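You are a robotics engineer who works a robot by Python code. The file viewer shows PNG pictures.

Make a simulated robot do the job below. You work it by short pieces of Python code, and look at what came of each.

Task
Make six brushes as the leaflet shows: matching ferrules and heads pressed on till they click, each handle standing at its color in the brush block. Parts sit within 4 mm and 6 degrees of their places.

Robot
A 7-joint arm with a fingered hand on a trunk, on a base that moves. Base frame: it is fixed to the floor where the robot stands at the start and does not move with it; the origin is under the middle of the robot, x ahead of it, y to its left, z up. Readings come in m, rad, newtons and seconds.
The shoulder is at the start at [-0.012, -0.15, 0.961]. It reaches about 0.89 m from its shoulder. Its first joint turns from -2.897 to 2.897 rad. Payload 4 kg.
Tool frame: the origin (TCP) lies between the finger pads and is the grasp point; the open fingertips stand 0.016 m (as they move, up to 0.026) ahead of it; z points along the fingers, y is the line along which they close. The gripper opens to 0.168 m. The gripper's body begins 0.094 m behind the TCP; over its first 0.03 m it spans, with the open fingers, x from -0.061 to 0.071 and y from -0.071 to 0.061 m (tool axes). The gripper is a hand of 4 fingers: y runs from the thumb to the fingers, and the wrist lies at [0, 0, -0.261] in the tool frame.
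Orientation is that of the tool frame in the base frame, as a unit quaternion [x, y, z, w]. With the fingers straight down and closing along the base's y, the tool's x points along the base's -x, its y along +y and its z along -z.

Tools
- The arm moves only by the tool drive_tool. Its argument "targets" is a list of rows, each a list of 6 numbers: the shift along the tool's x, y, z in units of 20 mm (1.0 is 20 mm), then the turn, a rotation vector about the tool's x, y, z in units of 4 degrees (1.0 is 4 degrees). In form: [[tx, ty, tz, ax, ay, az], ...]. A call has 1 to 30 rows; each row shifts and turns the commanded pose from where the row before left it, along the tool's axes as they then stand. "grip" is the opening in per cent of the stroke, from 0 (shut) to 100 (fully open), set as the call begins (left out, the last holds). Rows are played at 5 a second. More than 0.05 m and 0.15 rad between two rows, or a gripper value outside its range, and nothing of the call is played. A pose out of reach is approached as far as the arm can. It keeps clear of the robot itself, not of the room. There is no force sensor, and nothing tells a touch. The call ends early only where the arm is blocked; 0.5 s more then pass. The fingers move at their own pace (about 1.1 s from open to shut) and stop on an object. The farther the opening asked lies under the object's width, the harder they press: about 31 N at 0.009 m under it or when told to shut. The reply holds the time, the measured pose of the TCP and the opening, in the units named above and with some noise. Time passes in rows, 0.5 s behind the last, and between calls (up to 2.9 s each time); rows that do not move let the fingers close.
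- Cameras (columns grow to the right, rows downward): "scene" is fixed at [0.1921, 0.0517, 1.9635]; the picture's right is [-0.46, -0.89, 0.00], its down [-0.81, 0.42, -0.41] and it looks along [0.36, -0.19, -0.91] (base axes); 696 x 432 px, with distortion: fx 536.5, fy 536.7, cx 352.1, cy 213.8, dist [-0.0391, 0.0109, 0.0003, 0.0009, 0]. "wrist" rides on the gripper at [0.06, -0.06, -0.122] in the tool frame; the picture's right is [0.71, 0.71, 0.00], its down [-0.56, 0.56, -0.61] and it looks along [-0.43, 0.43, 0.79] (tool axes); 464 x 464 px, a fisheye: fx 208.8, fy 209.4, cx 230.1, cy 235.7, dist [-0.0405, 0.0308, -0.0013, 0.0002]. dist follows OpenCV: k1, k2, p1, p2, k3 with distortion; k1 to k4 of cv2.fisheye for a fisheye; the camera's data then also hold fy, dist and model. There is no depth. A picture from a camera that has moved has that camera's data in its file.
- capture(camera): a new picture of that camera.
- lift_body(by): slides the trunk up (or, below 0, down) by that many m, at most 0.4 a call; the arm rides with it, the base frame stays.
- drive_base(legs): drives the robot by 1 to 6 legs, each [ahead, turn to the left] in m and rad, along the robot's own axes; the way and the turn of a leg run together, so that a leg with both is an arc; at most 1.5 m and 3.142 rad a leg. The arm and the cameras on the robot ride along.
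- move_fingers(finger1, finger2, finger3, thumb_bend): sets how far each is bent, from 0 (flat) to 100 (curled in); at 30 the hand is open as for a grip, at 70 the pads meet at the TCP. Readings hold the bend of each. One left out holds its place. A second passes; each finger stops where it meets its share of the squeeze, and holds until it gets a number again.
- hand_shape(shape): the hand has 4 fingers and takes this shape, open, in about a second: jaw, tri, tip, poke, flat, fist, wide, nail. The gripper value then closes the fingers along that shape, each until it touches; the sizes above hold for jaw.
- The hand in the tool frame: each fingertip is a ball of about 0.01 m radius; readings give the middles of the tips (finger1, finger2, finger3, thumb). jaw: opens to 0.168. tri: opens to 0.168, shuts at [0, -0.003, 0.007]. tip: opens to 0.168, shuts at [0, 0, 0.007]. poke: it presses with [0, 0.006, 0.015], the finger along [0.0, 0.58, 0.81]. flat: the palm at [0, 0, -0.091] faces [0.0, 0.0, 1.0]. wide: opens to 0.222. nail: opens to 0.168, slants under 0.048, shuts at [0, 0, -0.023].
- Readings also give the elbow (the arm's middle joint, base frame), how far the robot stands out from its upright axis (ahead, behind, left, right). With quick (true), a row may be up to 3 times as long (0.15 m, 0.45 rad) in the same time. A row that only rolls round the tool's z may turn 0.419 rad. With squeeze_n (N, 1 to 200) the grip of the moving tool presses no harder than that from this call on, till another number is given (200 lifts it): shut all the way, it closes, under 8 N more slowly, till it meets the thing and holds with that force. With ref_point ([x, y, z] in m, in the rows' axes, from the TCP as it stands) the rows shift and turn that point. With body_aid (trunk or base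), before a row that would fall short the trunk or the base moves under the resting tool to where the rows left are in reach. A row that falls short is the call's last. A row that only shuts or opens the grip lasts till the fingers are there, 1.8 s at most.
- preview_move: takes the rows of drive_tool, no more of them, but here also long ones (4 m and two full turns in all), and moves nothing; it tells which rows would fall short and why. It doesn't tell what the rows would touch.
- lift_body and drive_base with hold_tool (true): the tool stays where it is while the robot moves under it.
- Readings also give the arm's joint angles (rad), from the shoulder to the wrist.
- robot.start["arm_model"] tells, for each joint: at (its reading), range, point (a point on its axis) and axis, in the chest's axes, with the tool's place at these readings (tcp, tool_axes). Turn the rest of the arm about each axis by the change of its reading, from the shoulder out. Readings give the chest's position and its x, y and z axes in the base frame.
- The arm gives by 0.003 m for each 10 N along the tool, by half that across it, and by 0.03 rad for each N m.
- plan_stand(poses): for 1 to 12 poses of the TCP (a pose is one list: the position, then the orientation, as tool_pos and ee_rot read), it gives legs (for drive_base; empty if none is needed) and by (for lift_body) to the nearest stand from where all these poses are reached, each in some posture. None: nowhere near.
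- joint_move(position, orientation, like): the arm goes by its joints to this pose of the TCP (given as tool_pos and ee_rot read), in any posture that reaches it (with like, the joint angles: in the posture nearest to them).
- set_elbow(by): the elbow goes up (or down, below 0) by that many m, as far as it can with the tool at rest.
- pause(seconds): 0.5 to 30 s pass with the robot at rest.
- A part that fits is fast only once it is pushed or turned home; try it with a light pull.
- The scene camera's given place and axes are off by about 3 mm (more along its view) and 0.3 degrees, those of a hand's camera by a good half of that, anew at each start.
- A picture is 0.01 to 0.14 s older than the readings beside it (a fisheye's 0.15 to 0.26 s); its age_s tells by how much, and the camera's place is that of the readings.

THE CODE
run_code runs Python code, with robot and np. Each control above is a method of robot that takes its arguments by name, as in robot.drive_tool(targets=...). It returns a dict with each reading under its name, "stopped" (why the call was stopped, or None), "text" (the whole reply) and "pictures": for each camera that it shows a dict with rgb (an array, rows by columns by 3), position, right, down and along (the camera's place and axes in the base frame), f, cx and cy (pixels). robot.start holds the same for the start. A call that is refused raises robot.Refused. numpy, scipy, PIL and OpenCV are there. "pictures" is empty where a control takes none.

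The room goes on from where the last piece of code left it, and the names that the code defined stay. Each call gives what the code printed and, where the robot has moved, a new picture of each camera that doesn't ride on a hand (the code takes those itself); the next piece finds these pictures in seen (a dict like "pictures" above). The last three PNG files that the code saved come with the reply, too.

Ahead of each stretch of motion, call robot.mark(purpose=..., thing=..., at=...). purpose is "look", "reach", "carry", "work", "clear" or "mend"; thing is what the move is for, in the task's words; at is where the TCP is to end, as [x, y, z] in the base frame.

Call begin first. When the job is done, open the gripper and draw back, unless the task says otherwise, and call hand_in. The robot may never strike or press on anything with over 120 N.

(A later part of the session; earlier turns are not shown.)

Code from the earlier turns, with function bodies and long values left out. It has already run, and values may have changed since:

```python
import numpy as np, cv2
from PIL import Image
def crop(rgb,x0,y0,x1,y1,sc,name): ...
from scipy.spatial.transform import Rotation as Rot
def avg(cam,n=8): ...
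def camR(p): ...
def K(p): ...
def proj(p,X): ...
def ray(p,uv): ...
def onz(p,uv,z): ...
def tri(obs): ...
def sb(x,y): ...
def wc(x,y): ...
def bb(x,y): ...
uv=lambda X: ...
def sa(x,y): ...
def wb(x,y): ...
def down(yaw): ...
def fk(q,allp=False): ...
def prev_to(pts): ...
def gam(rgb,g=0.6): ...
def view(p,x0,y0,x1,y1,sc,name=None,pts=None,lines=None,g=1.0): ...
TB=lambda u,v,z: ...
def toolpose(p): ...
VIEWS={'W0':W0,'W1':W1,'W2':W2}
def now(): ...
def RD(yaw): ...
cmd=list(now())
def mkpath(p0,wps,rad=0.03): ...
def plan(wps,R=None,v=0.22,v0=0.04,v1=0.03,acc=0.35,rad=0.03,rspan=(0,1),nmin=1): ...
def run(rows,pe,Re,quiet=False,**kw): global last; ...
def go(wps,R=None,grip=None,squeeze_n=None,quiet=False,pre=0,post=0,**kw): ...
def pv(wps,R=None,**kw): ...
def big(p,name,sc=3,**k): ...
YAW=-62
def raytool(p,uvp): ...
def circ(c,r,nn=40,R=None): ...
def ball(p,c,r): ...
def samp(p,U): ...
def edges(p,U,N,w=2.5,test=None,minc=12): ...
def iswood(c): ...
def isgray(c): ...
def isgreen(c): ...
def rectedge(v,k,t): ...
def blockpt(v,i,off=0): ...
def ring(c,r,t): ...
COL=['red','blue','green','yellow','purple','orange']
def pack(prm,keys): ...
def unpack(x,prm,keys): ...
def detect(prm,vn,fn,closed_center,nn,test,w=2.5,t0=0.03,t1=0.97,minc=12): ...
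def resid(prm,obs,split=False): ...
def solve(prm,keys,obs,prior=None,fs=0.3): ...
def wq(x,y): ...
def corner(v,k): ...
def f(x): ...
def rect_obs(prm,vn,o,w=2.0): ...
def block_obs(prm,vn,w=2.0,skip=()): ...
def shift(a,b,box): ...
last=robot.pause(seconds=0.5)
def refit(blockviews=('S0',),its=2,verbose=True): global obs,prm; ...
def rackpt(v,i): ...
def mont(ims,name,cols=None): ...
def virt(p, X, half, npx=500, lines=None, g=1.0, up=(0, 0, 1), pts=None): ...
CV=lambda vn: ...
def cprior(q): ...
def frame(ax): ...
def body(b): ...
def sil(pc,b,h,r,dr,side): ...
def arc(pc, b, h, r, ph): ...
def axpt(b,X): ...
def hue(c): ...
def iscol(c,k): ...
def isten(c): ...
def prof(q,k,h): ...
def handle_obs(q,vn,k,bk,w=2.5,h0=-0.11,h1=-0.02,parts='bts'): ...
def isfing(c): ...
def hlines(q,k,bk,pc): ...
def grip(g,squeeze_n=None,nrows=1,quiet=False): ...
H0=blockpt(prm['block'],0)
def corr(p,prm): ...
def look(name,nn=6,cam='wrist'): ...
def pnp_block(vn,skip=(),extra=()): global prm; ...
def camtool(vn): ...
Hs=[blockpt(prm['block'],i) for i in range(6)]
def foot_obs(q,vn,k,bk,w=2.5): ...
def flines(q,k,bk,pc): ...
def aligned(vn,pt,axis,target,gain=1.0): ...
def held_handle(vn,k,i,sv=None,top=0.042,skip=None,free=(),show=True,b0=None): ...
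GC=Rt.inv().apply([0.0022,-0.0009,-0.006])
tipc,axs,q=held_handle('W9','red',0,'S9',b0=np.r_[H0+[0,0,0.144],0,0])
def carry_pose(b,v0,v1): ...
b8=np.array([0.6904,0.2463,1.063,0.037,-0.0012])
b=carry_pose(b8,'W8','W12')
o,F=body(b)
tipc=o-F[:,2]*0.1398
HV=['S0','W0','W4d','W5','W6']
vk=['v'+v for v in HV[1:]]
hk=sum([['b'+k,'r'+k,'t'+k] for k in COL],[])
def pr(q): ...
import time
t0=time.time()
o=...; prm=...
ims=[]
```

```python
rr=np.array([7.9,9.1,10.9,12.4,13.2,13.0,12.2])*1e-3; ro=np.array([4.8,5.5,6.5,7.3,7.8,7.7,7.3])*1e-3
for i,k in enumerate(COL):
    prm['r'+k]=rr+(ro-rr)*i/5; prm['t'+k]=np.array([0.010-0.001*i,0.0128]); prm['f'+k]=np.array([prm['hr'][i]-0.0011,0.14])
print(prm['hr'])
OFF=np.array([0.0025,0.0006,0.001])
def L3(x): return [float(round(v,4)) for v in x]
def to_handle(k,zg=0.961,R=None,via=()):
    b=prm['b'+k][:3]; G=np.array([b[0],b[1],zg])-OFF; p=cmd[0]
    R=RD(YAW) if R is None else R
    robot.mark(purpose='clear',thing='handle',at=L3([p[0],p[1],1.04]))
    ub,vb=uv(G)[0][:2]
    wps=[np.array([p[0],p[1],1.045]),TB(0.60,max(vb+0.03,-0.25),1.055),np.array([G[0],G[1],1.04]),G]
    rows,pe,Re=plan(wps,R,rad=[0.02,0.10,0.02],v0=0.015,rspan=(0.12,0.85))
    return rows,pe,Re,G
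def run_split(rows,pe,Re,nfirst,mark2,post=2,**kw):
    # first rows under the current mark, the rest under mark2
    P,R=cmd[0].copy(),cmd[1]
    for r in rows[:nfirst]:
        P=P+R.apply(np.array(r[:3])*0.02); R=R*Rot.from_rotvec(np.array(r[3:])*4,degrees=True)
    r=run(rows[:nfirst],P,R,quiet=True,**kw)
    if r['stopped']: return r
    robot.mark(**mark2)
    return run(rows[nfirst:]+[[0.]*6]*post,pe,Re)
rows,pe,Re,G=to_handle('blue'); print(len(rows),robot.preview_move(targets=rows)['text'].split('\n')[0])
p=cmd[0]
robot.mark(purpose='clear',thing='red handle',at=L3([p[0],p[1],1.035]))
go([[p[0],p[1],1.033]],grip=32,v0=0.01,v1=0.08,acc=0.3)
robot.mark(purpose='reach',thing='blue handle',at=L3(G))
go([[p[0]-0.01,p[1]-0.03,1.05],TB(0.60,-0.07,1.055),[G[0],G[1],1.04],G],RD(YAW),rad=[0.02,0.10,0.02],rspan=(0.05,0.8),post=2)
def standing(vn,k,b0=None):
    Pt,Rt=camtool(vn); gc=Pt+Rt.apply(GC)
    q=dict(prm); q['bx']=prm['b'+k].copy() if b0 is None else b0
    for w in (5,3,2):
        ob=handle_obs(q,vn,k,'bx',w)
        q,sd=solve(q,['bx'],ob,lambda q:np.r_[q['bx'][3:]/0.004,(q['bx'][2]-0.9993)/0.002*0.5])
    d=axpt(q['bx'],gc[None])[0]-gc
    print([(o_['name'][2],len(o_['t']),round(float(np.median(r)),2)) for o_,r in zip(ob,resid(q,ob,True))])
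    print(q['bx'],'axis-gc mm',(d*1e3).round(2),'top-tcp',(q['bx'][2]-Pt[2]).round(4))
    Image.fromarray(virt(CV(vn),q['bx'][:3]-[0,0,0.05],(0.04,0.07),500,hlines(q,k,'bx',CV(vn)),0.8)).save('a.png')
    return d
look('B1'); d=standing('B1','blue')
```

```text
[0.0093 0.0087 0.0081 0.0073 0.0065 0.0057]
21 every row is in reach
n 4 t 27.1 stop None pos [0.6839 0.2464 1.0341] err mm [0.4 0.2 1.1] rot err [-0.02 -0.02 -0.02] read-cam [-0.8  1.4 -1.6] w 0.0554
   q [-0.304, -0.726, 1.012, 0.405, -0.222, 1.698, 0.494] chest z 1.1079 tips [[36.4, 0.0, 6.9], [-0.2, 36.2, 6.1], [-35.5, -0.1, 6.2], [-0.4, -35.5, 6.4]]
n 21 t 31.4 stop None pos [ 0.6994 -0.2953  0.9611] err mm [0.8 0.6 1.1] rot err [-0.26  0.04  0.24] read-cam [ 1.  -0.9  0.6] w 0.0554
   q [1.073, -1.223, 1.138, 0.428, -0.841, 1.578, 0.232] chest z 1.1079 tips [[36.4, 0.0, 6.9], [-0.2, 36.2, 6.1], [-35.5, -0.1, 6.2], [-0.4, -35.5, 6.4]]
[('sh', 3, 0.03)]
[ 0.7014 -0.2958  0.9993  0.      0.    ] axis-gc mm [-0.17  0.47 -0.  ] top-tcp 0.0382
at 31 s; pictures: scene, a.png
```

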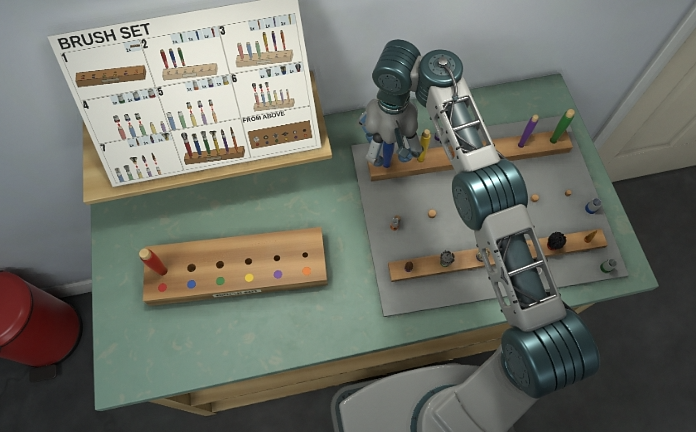

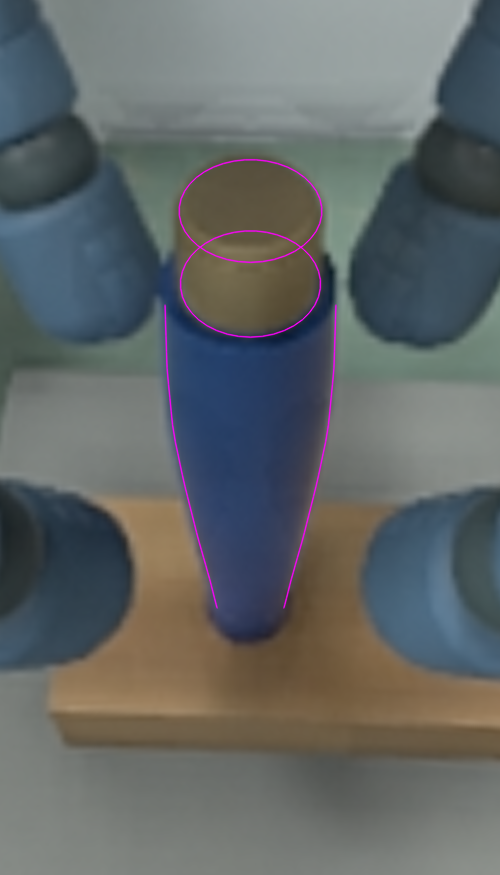

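```python
def isten(c):
    h=hue(c); return (h[:,0]>25)&(h[:,0]<58)&(h[:,1]>0.16)&(h[:,1]<0.58)&(h[:,2]>0.13)
HUE={'red':(348,16),'blue':(214,250),'green':(90,138),'yellow':(42,62),'purple':(255,330),'orange':(10,32)}
def iscol(c,k):
    h=hue(c); a,b=HUE[k]; return (((h[:,0]-a)%360)<((b-a)%360))&(h[:,1]>{'orange':0.6,'yellow':0.55,'blue':0.3,'purple':0.25}.get(k,0.4))
def isfing(c):
    h=hue(c); return (h[:,0]>195)&(h[:,0]<214)&(h[:,1]>0.3)&(h[:,1]<0.65)
d=standing('B1','blue')
def close_at(d,sq=20):
    pe=cmd[0]+np.r_[d[:2],0]
    if np.linalg.norm(d[:2])<0.0005: return grip(0,sq)
    rows=[[float(x) for x in cmd[1].inv().apply(pe-cmd[0])/0.02]+[0.,0.,0.]]+[[0.]*6]*4
    return run(rows,pe,cmd[1],grip=0,squeeze_n=sq)
assert np.linalg.norm(d)<0.003
close_at(d)
look('B2')
def carry_handle(k,i,hover=0.018,zg=0.961,R=None):
    p=cmd[0]; H=Hs[i]; G=np.array([H[0],H[1],H[2]+hover+(zg-0.8593)])-OFF; u0,v0=uv(p)[0][:2]; u1,v1=uv(G)[0][:2]
    robot.mark(purpose='carry',thing=k+' handle',at=L3(G-[0,0,hover+0.028]))
    wps=[p+[0,0,0.06],TB(0.62,v0+0.05,zg+0.09),TB(u1,v1-0.10,zg+0.075),G]
    rows,pe,Re=plan(wps,R,rad=[0.022,0.08,0.06],acc=0.3,v0=0.02); t=robot.preview_move(targets=rows)['text']
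    if not t.startswith('every row'): print(t); return
    run(rows+[[0.]*6]*2,pe,Re)
carry_handle('blue',1)
look('B3'); look('SB3',6,'scene')
tipc,axs,q=held_handle('B3','blue',1,'SB3',top=0.038)
```

```text
[('ten', 3, -0.13), ('body', 37, -0.06), ('ten', 3, 0.16), ('top', 12, 0.01), ('sh', 12, 0.04)]
[ 0.7005 -0.2953  1.0008 -0.     -0.0018] axis-gc mm [-1.03  1.04  0.  ] top-tcp 0.0397
n 5 t 32.9 stop None pos [ 0.698  -0.2935  0.9625] err mm [0.5 1.4 2.5] rot err [-0.3  -0.04  0.15] read-cam [ 2.1 -1.8 -0.5] w 0.0236
   q [1.079, -1.23, 1.138, 0.428, -0.841, 1.578, 0.236] chest z 1.1079 tips [[17.6, 0.0, 7.2], [0.0, 21.0, 6.4], [-21.1, 0.1, 6.2], [0.1, -21.3, 6.0]]
n 19 t 37.4 stop None pos [0.6659 0.1911 1.012 ] err mm [2.4 1.3 0.7] rot err [ 0.2  -0.06  0.03] read-cam [-1.4 -0.9 -0.6] w 0.0217
   q [0.03, -1.047, 0.925, 0.644, -0.298, 1.569, 0.559] chest z 1.1079 tips [[15.9, 0.1, 6.1], [-0.7, 17.9, 6.1], [-18.7, -0.5, 5.8], [0.1, -17.0, 5.3]]
pnp B3 dt mm [-1.4   2.19 -0.77] dr deg [-0.19 -0.01  0.06] n 13 mad 0.103
[('B3', 'body', 3, -0.04), ('B3', 'ten', 5, 0.08), ('B3', 'body', 8, -0.07), ('B3', 'ten', 5, 0.2), ('B3', 'top', 12, 0.04), ('B3', 'sh', 12, 0.01), ('SB3', 'foot', 6, 0.07)] [0.0076 0.14  ] [0.009  0.0128]
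tilt deg [-0.12  0.16] foot-hole mm [ 1.44  0.34 19.89] axis-gc [ 0.51 -1.1   0.  ] top-tcp 41.1 true-cmd [1.04 3.17 0.05]
at 37 s; pictures: scene, a.png
```

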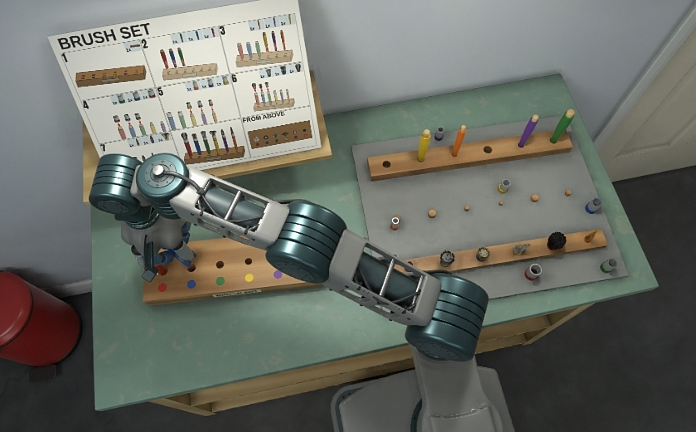

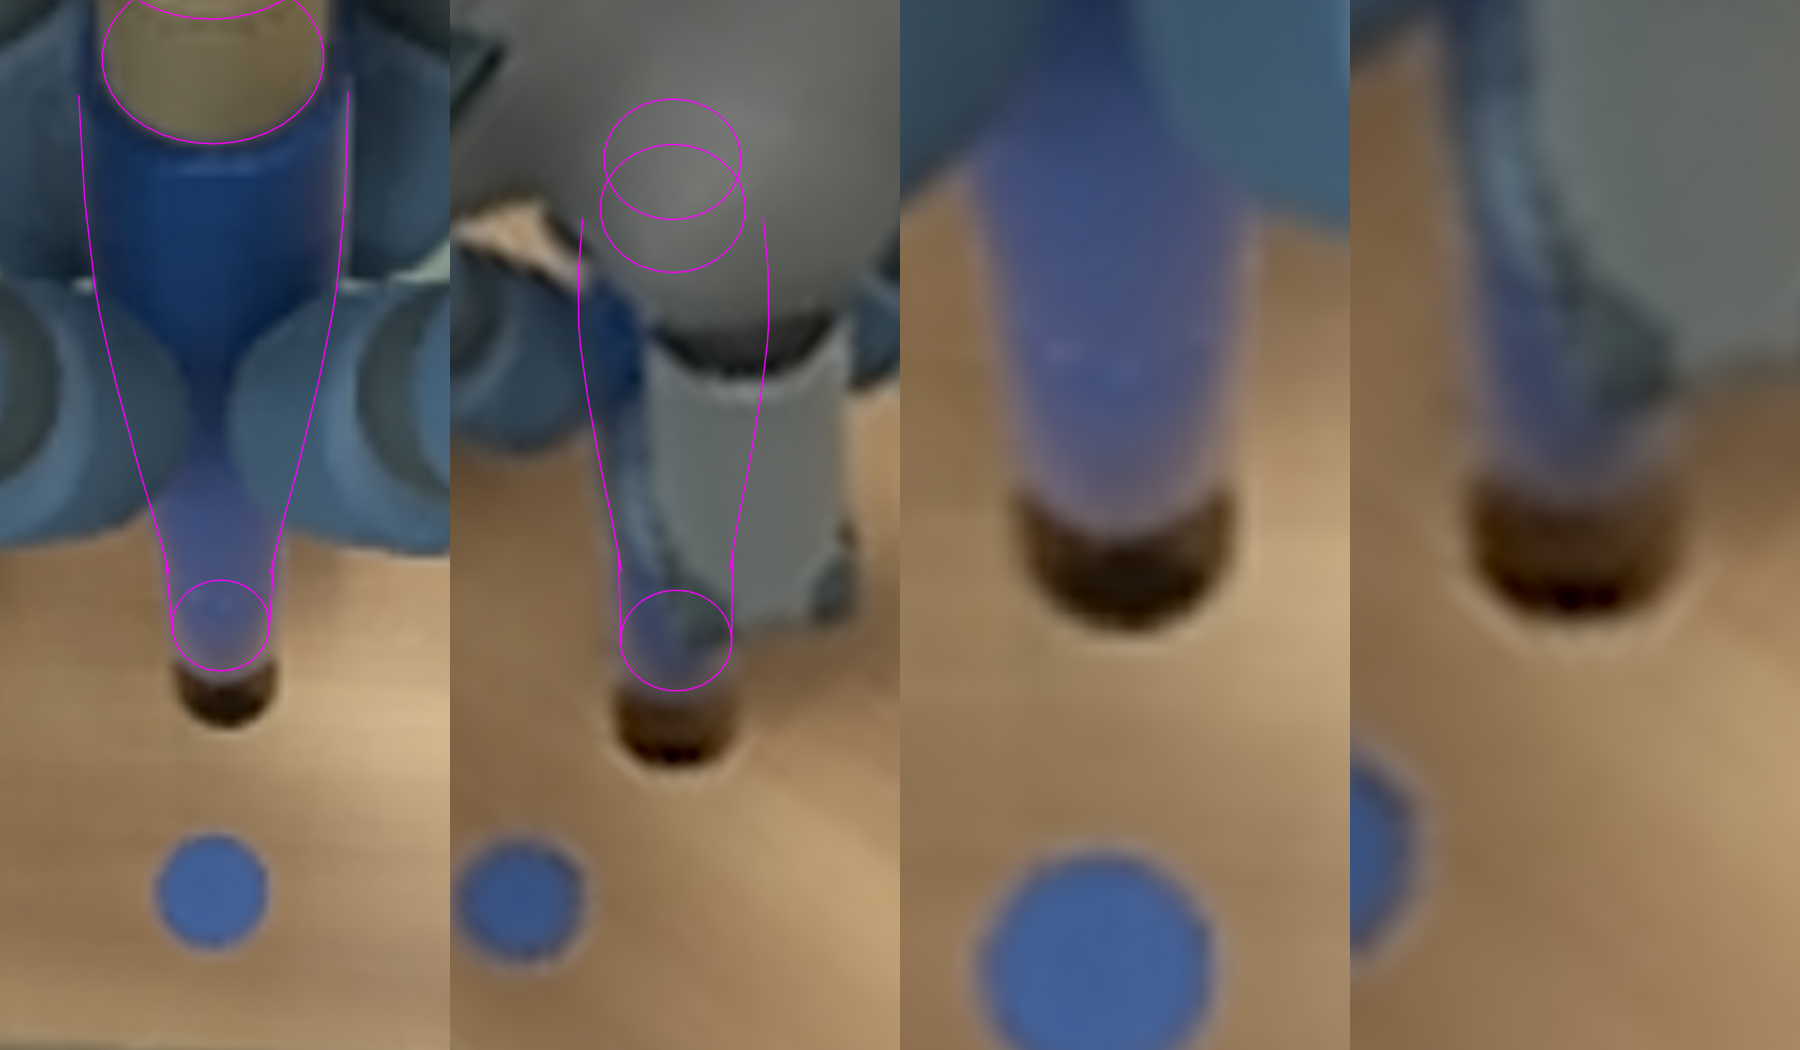

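```python
def foot_obs(q,vn,k,bk,w=2.5):
    out=[]; pc=corr(VIEWS[vn],q); cen=lambda q,X: axpt(q[bk],X)
    chroma=lambda c:c/c.sum(1)[:,None]
    isg=lambda c:(hue(c)[:,1]<0.15)
    tst=lambda ci,co: (np.linalg.norm(chroma(ci)-chroma(co),axis=1)>0.03)&~isfing(co)&~isfing(ci)&(ci.max(1)>60)&(co.max(1)>90)&(co[:,0]>co[:,2])
    tse=lambda ci,co: (ci.max(1)>70)&(ci.sum(1)>1.3*co.sum(1))&~isfing(ci)
    for side in (1,-1):
        fn=lambda q,t,side=side: sil(pc,q[bk],-q['f'+k][1]+0.008+0.02*t,q['f'+k][0]+0*t,0,side)
        out.append(detect(q,vn,fn,cen,12,tst,min(w,2.5),minc=8)); out[-1]['name']=(vn,k,'foot')
    fn=lambda q,t: arc(pc,q[bk],-q['f'+k][1]+0.001,q['f'+k][0],(t-.5)*1.7)
    out.append(detect(q,vn,fn,cen,10,tse,min(w,3),minc=8)); out[-1]['name']=(vn,k,'end')
    return [o for o in out if len(o['t'])>=3]
tipc,axs,q=held_handle('B3','blue',1,None,top=0.040)
```

```text
pnp B3 dt mm [-1.4   2.19 -0.77] dr deg [-0.19 -0.01  0.06] n 13 mad 0.103
[('B3', 'body', 4, 0.23), ('B3', 'ten', 5, 0.08), ('B3', 'body', 10, 0.02), ('B3', 'ten', 5, 0.2), ('B3', 'top', 12, 0.02), ('B3', 'sh', 12, -0.01), ('B3', 'foot', 12, 0.11), ('B3', 'foot', 12, 0.07), ('B3', 'end', 10, 0.0)] [0.0076 0.14  ] [0.009  0.0128]
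tilt deg [0.77 0.02] foot-hole mm [-0.59  0.68 19.89] axis-gc [-0.08 -1.    0.  ] top-tcp 41.1 true-cmd [1.04 3.17 0.05]
at 37 s; pictures: a.png
```

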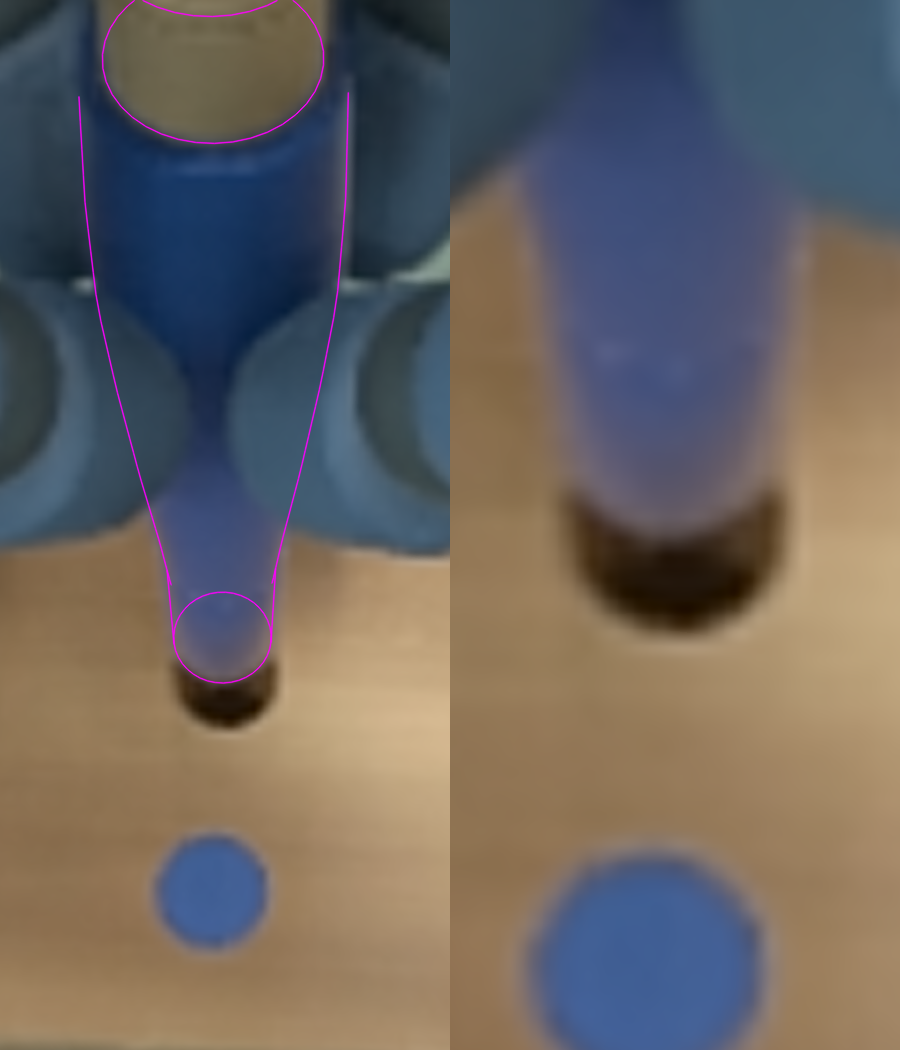

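```python
def insert_handle(vn,k,i,tipc,axs,q):
    H=Hs[i]; Pn,Rn=aligned(vn,tipc,axs,H+[0,0,0.006],gain=1.0 if np.hypot(*axs[:2])>0.008 else 0)
    L=np.linalg.norm(Pn-cmd[0])
    go([Pn,Pn-[0,0,0.013]],Rn,v=0.04,v0=0.03,v1=0.02,rad=0.003,rspan=(0,L/(L+0.013)),post=1)
    v2=vn+'i'; look(v2); pnp_block(v2,skip=tuple(range(i+1)))
    sh=shift(VIEWS[vn],VIEWS[v2],(216,236,248,275)); b=carry_pose(q['bx'],vn,v2); o,F=body(b); t=o-F[:,2]*0.14
    print('shift',sh,'foot',((t-H)*1e3).round(2),'tilt',np.degrees(b[3:]).round(2))
    Image.fromarray(virt(CV(v2),H+[0,0,0.02],(0.025,0.04),450,None,0.8)).save('a.png')
    if t[2]-H[2]>-0.0045 or np.abs(sh).max()>1.0: print('CHECK'); return False
    dz=-0.029-(t[2]-H[2])
    go([cmd[0]+np.r_[-(t-H)[:2]*0.7,dz]],v=0.06,v0=0.03,v1=0.01)
    v3=vn+'s'; look(v3); pnp_block(v3,skip=tuple(range(i+1)))
    sh=shift(VIEWS[vn],VIEWS[v3],(216,236,248,275)); b=carry_pose(q['bx'],vn,v3); o,F=body(b); t=o-F[:,2]*0.14
    print('shift',sh,'foot',((t-H)*1e3).round(2),'tilt',np.degrees(b[3:]).round(2))
    return True
ok=insert_handle('B3','blue',1,tipc,axs,q)
```

```text
n 5 t 38.9 stop None pos [0.6637 0.1895 0.9844] err mm [0.9 0.4 0.1] rot err [-0.03  0.26  0.14] read-cam [ 0.4 -0.1  1.3] w 0.0218
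   q [0.138, -1.169, 1.068, 0.476, -0.332, 1.592, 0.606] chest z 1.1079 tips [[15.9, 0.1, 6.1], [-0.7, 17.9, 6.1], [-18.7, -0.5, 5.8], [0.1, -17.0, 5.3]]
pnp B3i dt mm [-0.86  2.52 -0.26] dr deg [-0.12 -0.16 -0.04] n 13 mad 0.099
shift [-0.633   0.1114] foot [-0.92 -0.87 -6.96] tilt [0.17 0.17]
n 3 t 40.1 stop None pos [0.6636 0.1904 0.9637] err mm [0.2 0.8 1.4] rot err [0.04 0.27 0.08] read-cam [1.7 0.3 1.4] w 0.0222
   q [0.175, -1.21, 1.152, 0.391, -0.351, 1.592, 0.627] chest z 1.108 tips [[15.9, 0.1, 6.1], [-0.7, 17.9, 6.1], [-18.7, -0.5, 5.8], [0.3, -18.2, 5.4]]
pnp B3s dt mm [-0.23  2.49 -0.19] dr deg [-0.2  -0.19  0.04] n 12 mad 0.099
shift [-0.031   0.8931] foot [ -0.21   0.   -27.56] tilt [0.15 0.17]
at 40 s; pictures: scene, a.png
```

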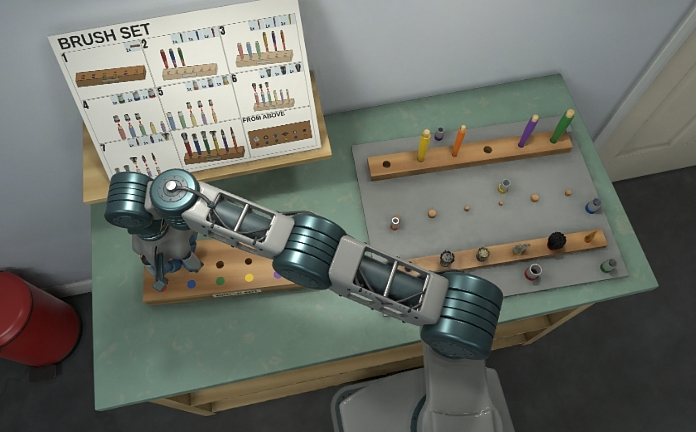

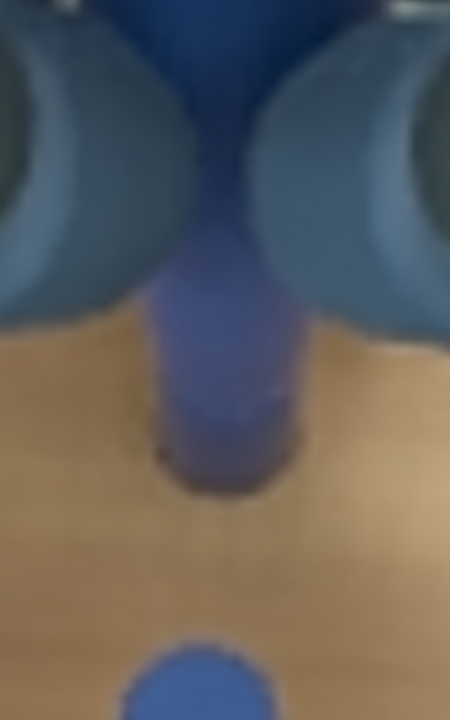

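```python
J1=np.array([0.1448,-0.1284,0])
def pvposes(poses):
    rows=[]; P,R=cmd
    for p,r in poses:
        rows.append([float(x) for x in np.r_[R.inv().apply(np.array(p)-P)/0.02,(R.inv()*r).as_rotvec(degrees=True)/4]]); P,R=np.array(p),r
    print(robot.preview_move(targets=rows)['text'].split('\n')[0])
def lean(P,deg,yaw=YAW):
    d=np.array(P)-J1; d[2]=0; d/=np.linalg.norm(d)
    return Rot.from_rotvec(np.cross([0,0,-1.],d)*np.radians(deg))*RD(yaw)
G=np.r_[prm['bgreen'][:2],0.961]-OFF
for deg in (0,2,3,4):
    R=lean(G,deg); print(deg,end=' ')
    pvposes([(cmd[0]+[0,0,0.08],R),(TB(0.6,-0.3,1.055),R),(G+[0,0,0.066],R),(G+[0,0,0.05],R),(G+[0,0,0.04],R),(G,R),(G+[0,0,0.02],R),(G+[0,0,0.03],R),(G+[0,0,0.035],R),(G+[0,0,0.04],R),(G+[0,0,0.045],R)])
```

```text
0 would fall short: row 3, 4, 11 (row 3: the arm can't take that pose from this posture; short by 0.014 m and 0.0 rad; no clear posture reaches the last pose from here; it does with the base 0.1 m ahead and 0.0 to the left; it does with the tool turned by [-0.07, -0.244, 0.0] rad about the base axes; with body_aid the robot looks for a place from which the rows are in reach)
2 every row is in reach
3 every row is in reach
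4 every row is in reach
at 40 s; pictures: scene
```

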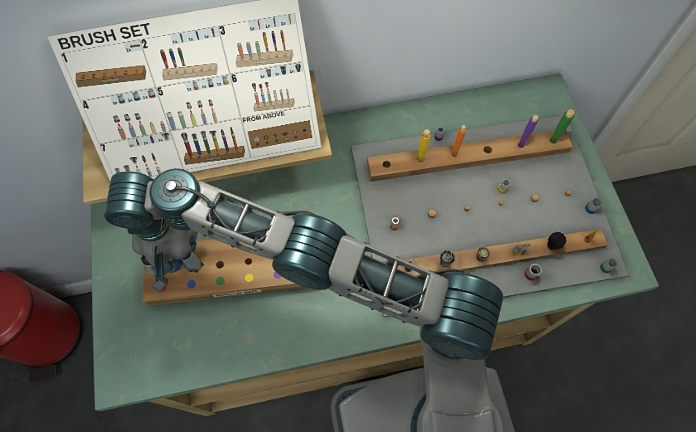

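```python
def release(k,ztop=1.033,g=32):
    p=cmd[0]; robot.mark(purpose='clear',thing=k,at=L3([p[0],p[1],ztop]))
    return go([[p[0],p[1],ztop]],grip=g,v0=0.01,v1=0.08,acc=0.3,quiet=True)
def safe_go(wps,R=None,post=2,grip=None,squeeze_n=None,**kw):
    rows,pe,Re=plan(wps,R,**kw); t=robot.preview_move(targets=rows)['text']
    assert t.startswith('every row'),t
    k={} if grip is None else {'grip':grip}
    if squeeze_n is not None: k['squeeze_n']=squeeze_n
    r=run(rows+[[0.]*6]*post,pe,Re,**k); assert not r['stopped']; return r
release('blue handle'); p=cmd[0]
RG=lean(G,3.5); rad_=(G-J1)*[1,1,0]; rad_/=np.linalg.norm(rad_)
robot.mark(purpose='reach',thing='green handle',at=L3(G))
safe_go([[p[0]-0.01,p[1]-0.03,1.05],TB(0.61,-0.33,1.05),G-rad_*0.006+[0,0,0.072],G],RG,rad=[0.02,0.10,0.02],rspan=(0.05,0.8),v=0.24)
look('G1'); d=standing('G1','green')
```

```text
n 25 t 46.6 stop None pos [ 0.5776 -0.6764  0.9602] err mm [1.3 0.5 0.2] rot err [ 0.09  0.17 -0.03] read-cam [ 0.3 -1.4  0.1] w 0.0552
   q [0.935, -0.305, 1.197, 0.312, -0.66, 1.573, -0.726] chest z 1.1057 tips [[37.2, 0.1, 7.5], [0.2, 36.3, 5.4], [-35.5, 0.2, 6.2], [-0.6, -36.0, 6.4]]
[('body', 16, 0.01), ('ten', 4, 0.04), ('body', 15, -0.04), ('ten', 4, 0.19), ('top', 8, -1.14), ('sh', 12, -0.08)]
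[ 0.5793 -0.6766  1.0021 -0.0001 -0.0007] axis-gc mm [-0.73  0.99  0.  ] top-tcp 0.0419
at 47 s; pictures: scene, a.png
```

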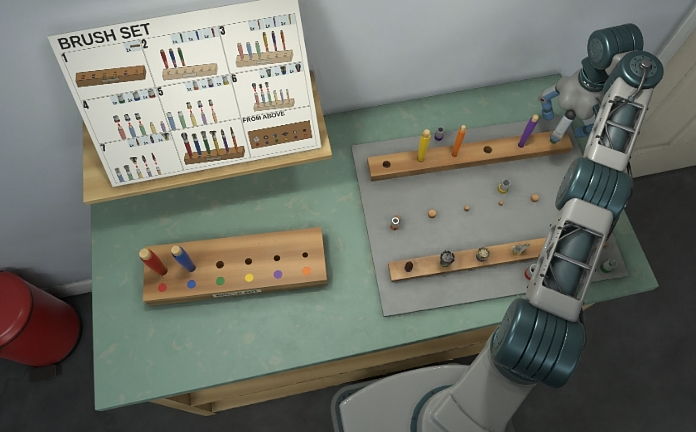

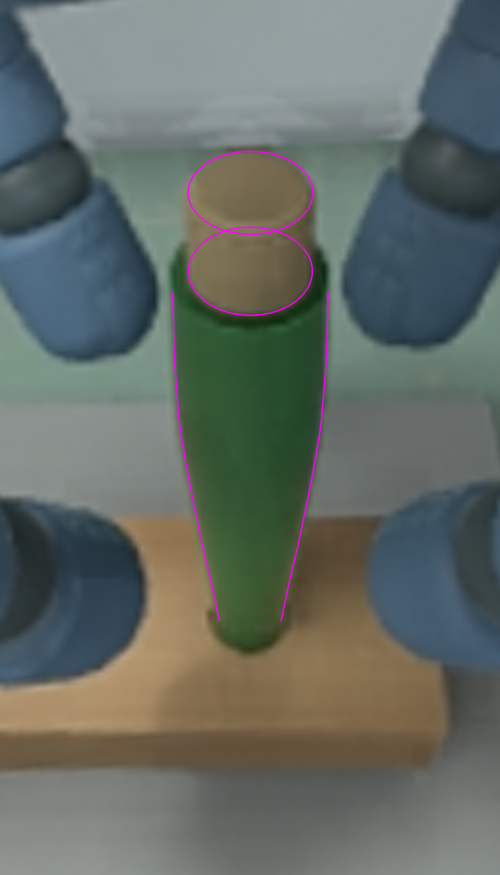

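```python
def carry_handle(k,i,hover=0.016,zg=0.961,R=None):
    p=cmd[0]; H=Hs[i]; G=np.array([H[0],H[1],H[2]+hover+(zg-0.8593)])-OFF-[0,0.001,0]; u0,v0=uv(p)[0][:2]; u1,v1=uv(G)[0][:2]
    robot.mark(purpose='carry',thing=k+' handle',at=L3(G-[0,0,hover+0.028]))
    wps=[p+[0,0,0.055],TB(0.62,v0+0.04,zg+0.085),G+[0,0,0.03],G]
    return safe_go(wps,R,rad=[0.022,0.08,0.02],acc=0.3,v0=0.02,v=0.24,v1=0.02)
grip(0,20); look('G2')
carry_handle('green',2)
look('G3')
def held_handle(vn,k,i,sv=None,top=0.040,free=(),show=True):
    pnp_block(vn,skip=tuple(range(i+1)))
    Pt,Rt=camtool(vn); ax=np.array([0,0,1.]); gc=Pt+Rt.apply(GC)
    q=dict(prm); q['bx']=np.r_[gc+ax*(top+0.006),ax[:2]]
    pr=lambda q:np.r_[(q['bx'][3:]-ax[:2])/0.1,(axpt(q['bx'],gc[None])[0]-gc)[:2]/0.001*0.5,(q['t'+k]-prm['t'+k])/0.001*0.3]
    for w in (5,3,2.5,2):
        ob=handle_obs(q,vn,k,'bx',w)+foot_obs(q,vn,k,'bx',w)
        q,sd=solve(q,['bx']+list(free),ob,pr)
    o,F=body(q['bx']); tipc=o-F[:,2]*q['f'+k][1]
    print([(o_['name'][2],len(o_['t']),round(float(np.median(r)),2)) for o_,r in zip(ob,resid(q,ob,True))])
    print('tilt deg',np.degrees(q['bx'][3:]).round(2),'foot-hole mm',((tipc-Hs[i])*1e3).round(2),'axis-gc',((axpt(q['bx'],gc[None])[0]-gc)*1e3).round(2),'top-tcp',((o-Pt)[2]*1e3).round(1),'true-cmd',((Pt-VIEWS[vn]['cmd'][0])*1e3).round(2))
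    if show: mont([virt(CV(vn),Hs[i]+[0,0,0.07],(0.03,0.07),450,hlines(q,k,'bx',CV(vn))+flines(q,k,'bx',CV(vn)),0.8),virt(CV(vn),Hs[i],(0.018,0.042),450,[circ(Hs[i],prm['hr'][i])]+flines(q,k,'bx',CV(vn))[2:],0.8)]+([virt(CV(sv),Hs[i],(0.018,0.042),450,flines(q,k,'bx',CV(sv)),0.8)] if sv else []),'a.png')
    return tipc,F[:,2],q
look('SG3',6,'scene')
tipc,axs,q=held_handle('G3','green',2,'SG3')
```

```text
n 1 t 49.0 stop None pos [ 0.5775 -0.6765  0.9601] err mm [1.2 0.4 0.1] rot err [ 0.17  0.15 -0.06] read-cam [ 0.4 -1.4  0.1] w 0.0195
   q [0.934, -0.304, 1.194, 0.318, -0.658, 1.571, -0.728] chest z 1.1056 tips [[16.1, 0.2, 5.4], [-0.1, 16.5, 6.1], [-17.3, 0.0, 5.7], [0.2, -16.0, 5.4]]
n 25 t 54.5 stop None pos [0.6431 0.1318 1.0111] err mm [ 0.4 -0.7  1.8] rot err [ 0.09  0.05 -0.1 ] read-cam [ 1.6 -0.8 -1.2] w 0.0196
   q [0.431, -1.452, 1.1, 0.325, -0.382, 1.733, 0.644] chest z 1.1062 tips [[16.1, 0.2, 5.4], [0.2, 16.0, 5.5], [-16.9, 0.0, 6.0], [0.2, -16.0, 5.4]]
pnp G3 dt mm [-0.79  2.16 -2.3 ] dr deg [-0.26 -0.13  0.05] n 12 mad 0.122
[('ten', 4, 0.14), ('top', 12, -0.13), ('sh', 12, -0.09), ('foot', 12, 0.12), ('foot', 12, 0.14), ('end', 7, -0.06)]
tilt deg [-0.79  1.03] foot-hole mm [ 0.52 -3.44 19.99] axis-gc [-0.5  -0.04 -0.01] top-tcp 43.4 true-cmd [-0.15  1.01 -0.17]
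at 55 s; pictures: scene, a.png
```

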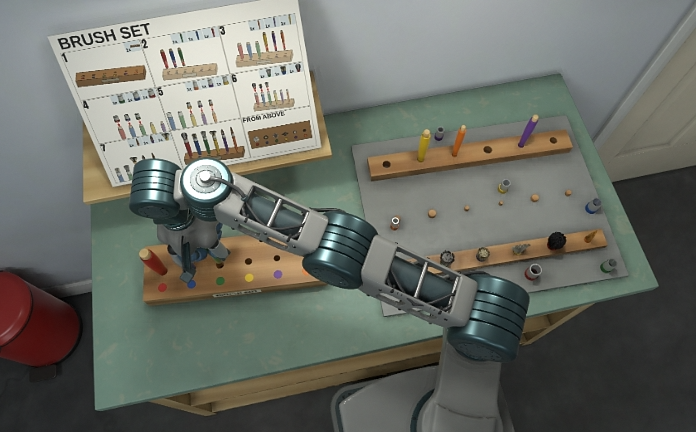

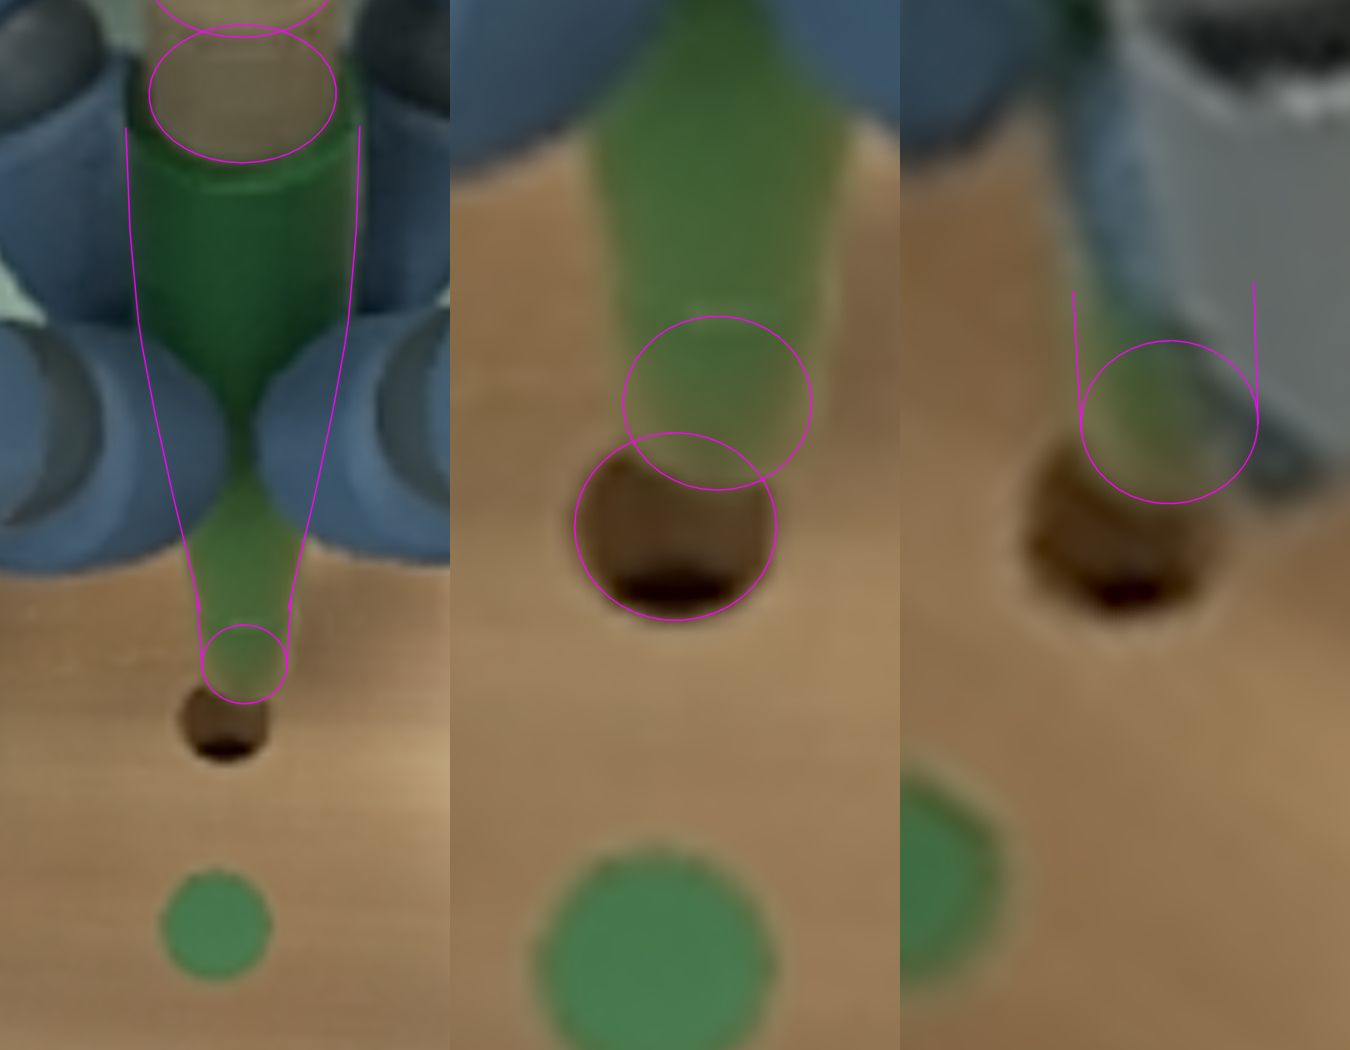

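```python
ok=insert_handle('G3','green',2,tipc,axs,q)
```

```text
n 5 t 56.1 stop None pos [0.6429 0.1337 0.9838] err mm [-0.6 -0.4  1.5] rot err [ 0.05  0.17 -0.11] read-cam [ 1.5 -0.5  0.5] w 0.0196
   q [0.466, -1.48, 1.14, 0.34, -0.387, 1.67, 0.644] chest z 1.1062 tips [[16.1, 0.2, 5.4], [0.2, 16.0, 5.5], [-16.9, 0.0, 6.0], [0.2, -16.0, 5.4]]
pnp G3i dt mm [ 0.14  2.05 -0.84] dr deg [-0.14 -0.19  0.01] n 12 mad 0.127
shift [0.1217 0.1509] foot [-0.01  0.46 -5.85] tilt [ 0.05 -0.08]
n 3 t 57.2 stop None pos [0.6432 0.1339 0.9622] err mm [-0.4  0.   3. ] rot err [ 0.16  0.05 -0.09] read-cam [ 2.3 -1.1 -1.2] w 0.0192
   q [0.492, -1.499, 1.216, 0.272, -0.426, 1.662, 0.677] chest z 1.1062 tips [[16.1, 0.2, 5.4], [0.2, 16.0, 5.5], [-16.9, 0.0, 6.0], [0.2, -16.0, 5.4]]
pnp G3s dt mm [-0.39  2.06 -1.17] dr deg [-0.23 -0.3   0.07] n 12 mad 0.111
shift [0.2661 0.1801] foot [  0.33   0.56 -27.56] tilt [-0.17 -0.1 ]
at 57 s; pictures: scene, a.png
```

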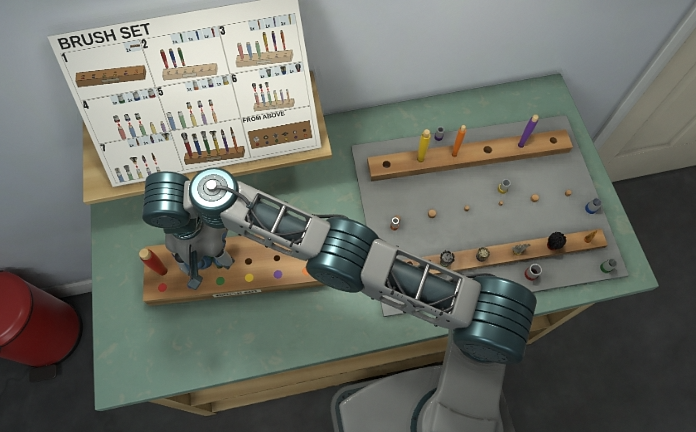

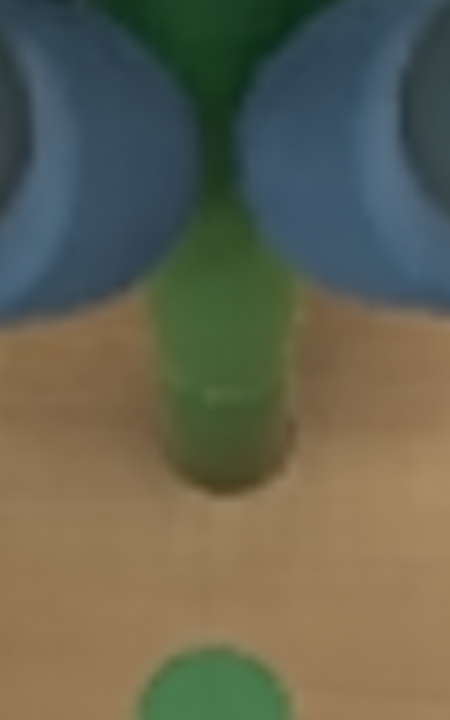

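```python
def reach_handle(k,deg=0,g=None):
    p=cmd[0]; G=np.r_[prm['b'+k][:2],0.961]-OFF; R=lean(G,deg); vb=uv(G)[0][1]
    robot.mark(purpose='reach',thing=k+' handle',at=L3(G))
    safe_go([[p[0]-0.01,p[1]-0.03,1.048],TB(0.62,min(-0.08,vb+0.10),1.05),G+[0,0,0.075],G],R,rad=[0.02,0.10,0.02],rspan=(0.05,0.8),v=0.24,grip=g,post=1)
release('green handle',g=30)
reach_handle('yellow')
look('Y1'); d=standing('Y1','yellow')
```

```text
n 17 t 62.4 stop None pos [ 0.672  -0.373   0.9611] err mm [-2.2 -0.7  1.1] rot err [-0.11  0.08  0.12] read-cam [ 2.2  0.3 -0.2] w 0.0518
   q [1.213, -1.229, 1.114, 0.454, -0.757, 1.574, 0.016] chest z 1.1016 tips [[34.9, 0.3, 6.0], [0.9, 34.7, 5.9], [-35.2, -0.2, 5.9], [0.6, -35.3, 6.6]]
[('body', 39, -0.11), ('ten', 5, -0.11), ('body', 40, -0.14), ('ten', 5, 0.13), ('top', 12, 0.0), ('sh', 5, 0.32)]
[ 0.6739 -0.3726  1.0022  0.0006 -0.0008] axis-gc mm [-0.37  1.29  0.  ] top-tcp 0.041
at 62 s; pictures: scene, a.png
```

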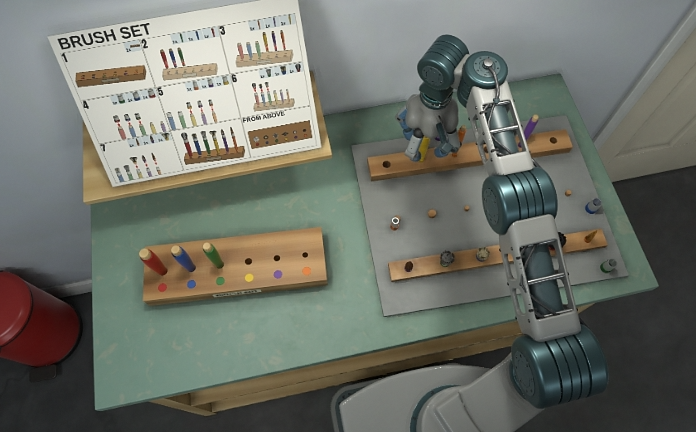

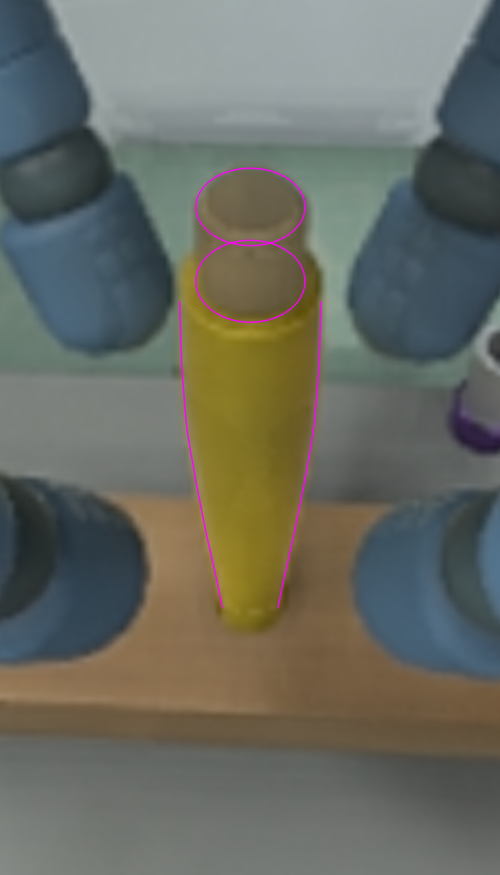

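```python
grip(0,20); look('Y2')
carry_handle('yellow',3)
look('Y3'); look('SY3',6,'scene')
tipc,axs,q=held_handle('Y3','yellow',3,'SY3')
```

```text
n 1 t 64.6 stop None pos [ 0.6719 -0.373   0.9611] err mm [-2.4 -0.7  1.1] rot err [-0.09  0.09  0.11] read-cam [ 2.2  0.3 -0.2] w 0.0153
   q [1.213, -1.229, 1.114, 0.454, -0.757, 1.574, 0.016] chest z 1.1016 tips [[11.2, 0.2, 4.8], [0.0, 26.3, 4.5], [-14.4, -0.1, 4.5], [-0.1, -7.0, 3.2]]
n 18 t 68.7 stop None pos [0.6221 0.0748 1.0108] err mm [ 0.1 -1.4  1.6] rot err [ 0.28  0.03 -0.06] read-cam [-0.5  0.2  0.4] w 0.0127
   q [0.689, -1.628, 0.895, 0.681, -0.361, 1.562, 0.545] chest z 1.1016 tips [[9.4, 0.3, 4.9], [0.0, 26.3, 4.5], [-13.0, 0.0, 5.0], [-0.4, -6.5, 2.4]]
pnp Y3 dt mm [-0.54  2.98 -0.7 ] dr deg [-0.24  0.01 -0.04] n 11 mad 0.151
[('body', 4, 0.94), ('body', 4, -1.51), ('foot', 12, -0.15), ('foot', 12, -0.1), ('end', 10, 0.01)]
tilt deg [ 2.75 -2.15] foot-hole mm [-4.23  3.48 34.12] axis-gc [0.29 1.98 0.06] top-tcp 56.2 true-cmd [-0.48  1.07  0.95]
at 69 s; pictures: scene, a.png
```

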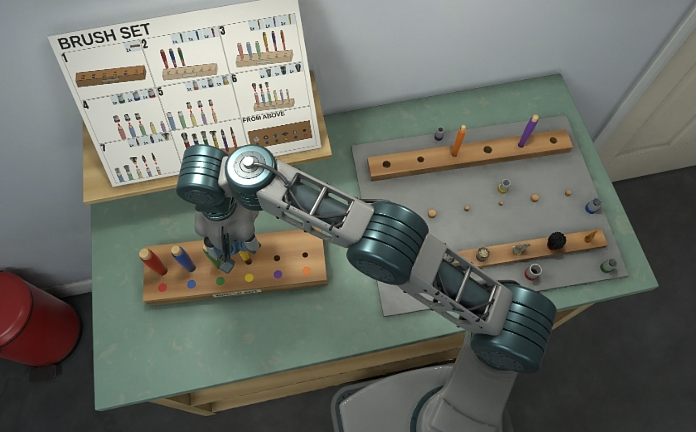

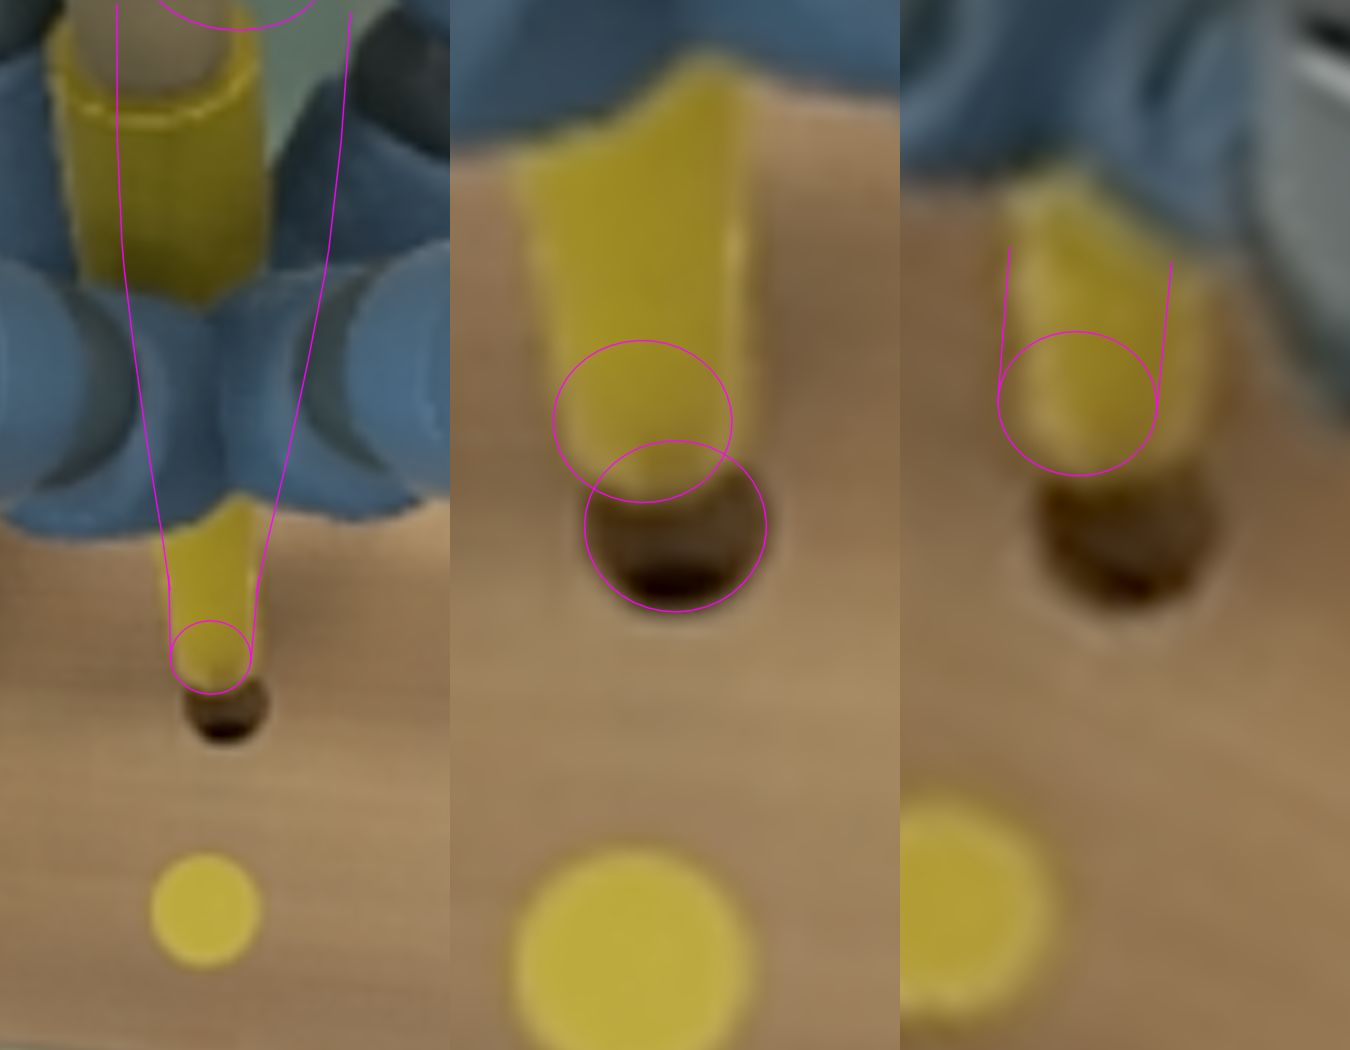

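```python
mont([view(CV(v),150,140,320,320,5,g=0.8) for v in ('Y2','Y3')],'b.png')
print(last['bend'])
def held_handle(vn,k,i,sv=None,top=0.041,free=(),show=True,gco=(0,0,0),tilt0=(0,0),gsig=0.001,pnp=True):
    if pnp: pnp_block(vn,skip=tuple(range(i+1)))
    Pt,Rt=camtool(vn); ax=np.array([tilt0[0],tilt0[1],1.]); gc=Pt+Rt.apply(GC+np.array(gco))
    q=dict(prm); q['bx']=np.r_[gc+ax*(top+0.006),ax[:2]]
    pr=lambda q:np.r_[(q['bx'][3:]-ax[:2])/0.1,(axpt(q['bx'],gc[None])[0]-gc)[:2]/gsig*0.5,(q['t'+k]-prm['t'+k])/0.001*0.3]
    for w in (5,3,2.5,2):
        ob=handle_obs(q,vn,k,'bx',w)+foot_obs(q,vn,k,'bx',w)+(foot_obs(q,sv,k,'bx',2) if sv and w<3 and gsig>0.001 else [])
        q,sd=solve(q,['bx']+list(free),ob,pr)
    o,F=body(q['bx']); tipc=o-F[:,2]*q['f'+k][1]
    print([(o_['name'][0],o_['name'][2],len(o_['t']),round(float(np.median(r)),2)) for o_,r in zip(ob,resid(q,ob,True))])
    print('tilt deg',np.degrees(q['bx'][3:]).round(2),'foot-hole mm',((tipc-Hs[i])*1e3).round(2),'axis-gc',((axpt(q['bx'],gc[None])[0]-gc)*1e3).round(2),'top-tcp',((o-Pt)[2]*1e3).round(1),'true-cmd',((Pt-VIEWS[vn]['cmd'][0])*1e3).round(2))
    if show: mont([virt(CV(vn),Hs[i]+[0,0,0.085],(0.033,0.077),450,hlines(q,k,'bx',CV(vn))+flines(q,k,'bx',CV(vn)),0.8),virt(CV(vn),Hs[i],(0.018,0.042),450,[circ(Hs[i],prm['hr'][i])]+flines(q,k,'bx',CV(vn))[2:],0.8)]+([virt(CV(sv),Hs[i],(0.018,0.042),450,flines(q,k,'bx',CV(sv)),0.8)] if sv else []),'a.png')
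    return tipc,F[:,2],q
tipc,axs,q=held_handle('Y3','yellow',3,'SY3',gco=(-0.001,0.0095,0),tilt0=(0.088,0.047),gsig=0.002)
```

```text
[70.0, 62.0, 69.0, 76.0]
pnp Y3 dt mm [-0.54  2.98 -0.7 ] dr deg [-0.24  0.01 -0.04] n 11 mad 0.151
[('Y3', 'body', 13, -0.12), ('Y3', 'body', 6, -0.03), ('Y3', 'ten', 5, -0.03), ('Y3', 'top', 12, 0.03), ('Y3', 'foot', 12, -0.9), ('Y3', 'foot', 12, -0.26), ('Y3', 'end', 10, -0.05), ('SY3', 'foot', 3, -1.04), ('SY3', 'foot', 12, 0.01), ('SY3', 'end', 9, 0.08)]
tilt deg [3.86 1.08] foot-hole mm [ 0.15  1.75 21.22] axis-gc [-1.83  1.3   0.1 ] top-tcp 43.2 true-cmd [-0.48  1.07  0.95]
at 69 s; pictures: b.png, a.png
```

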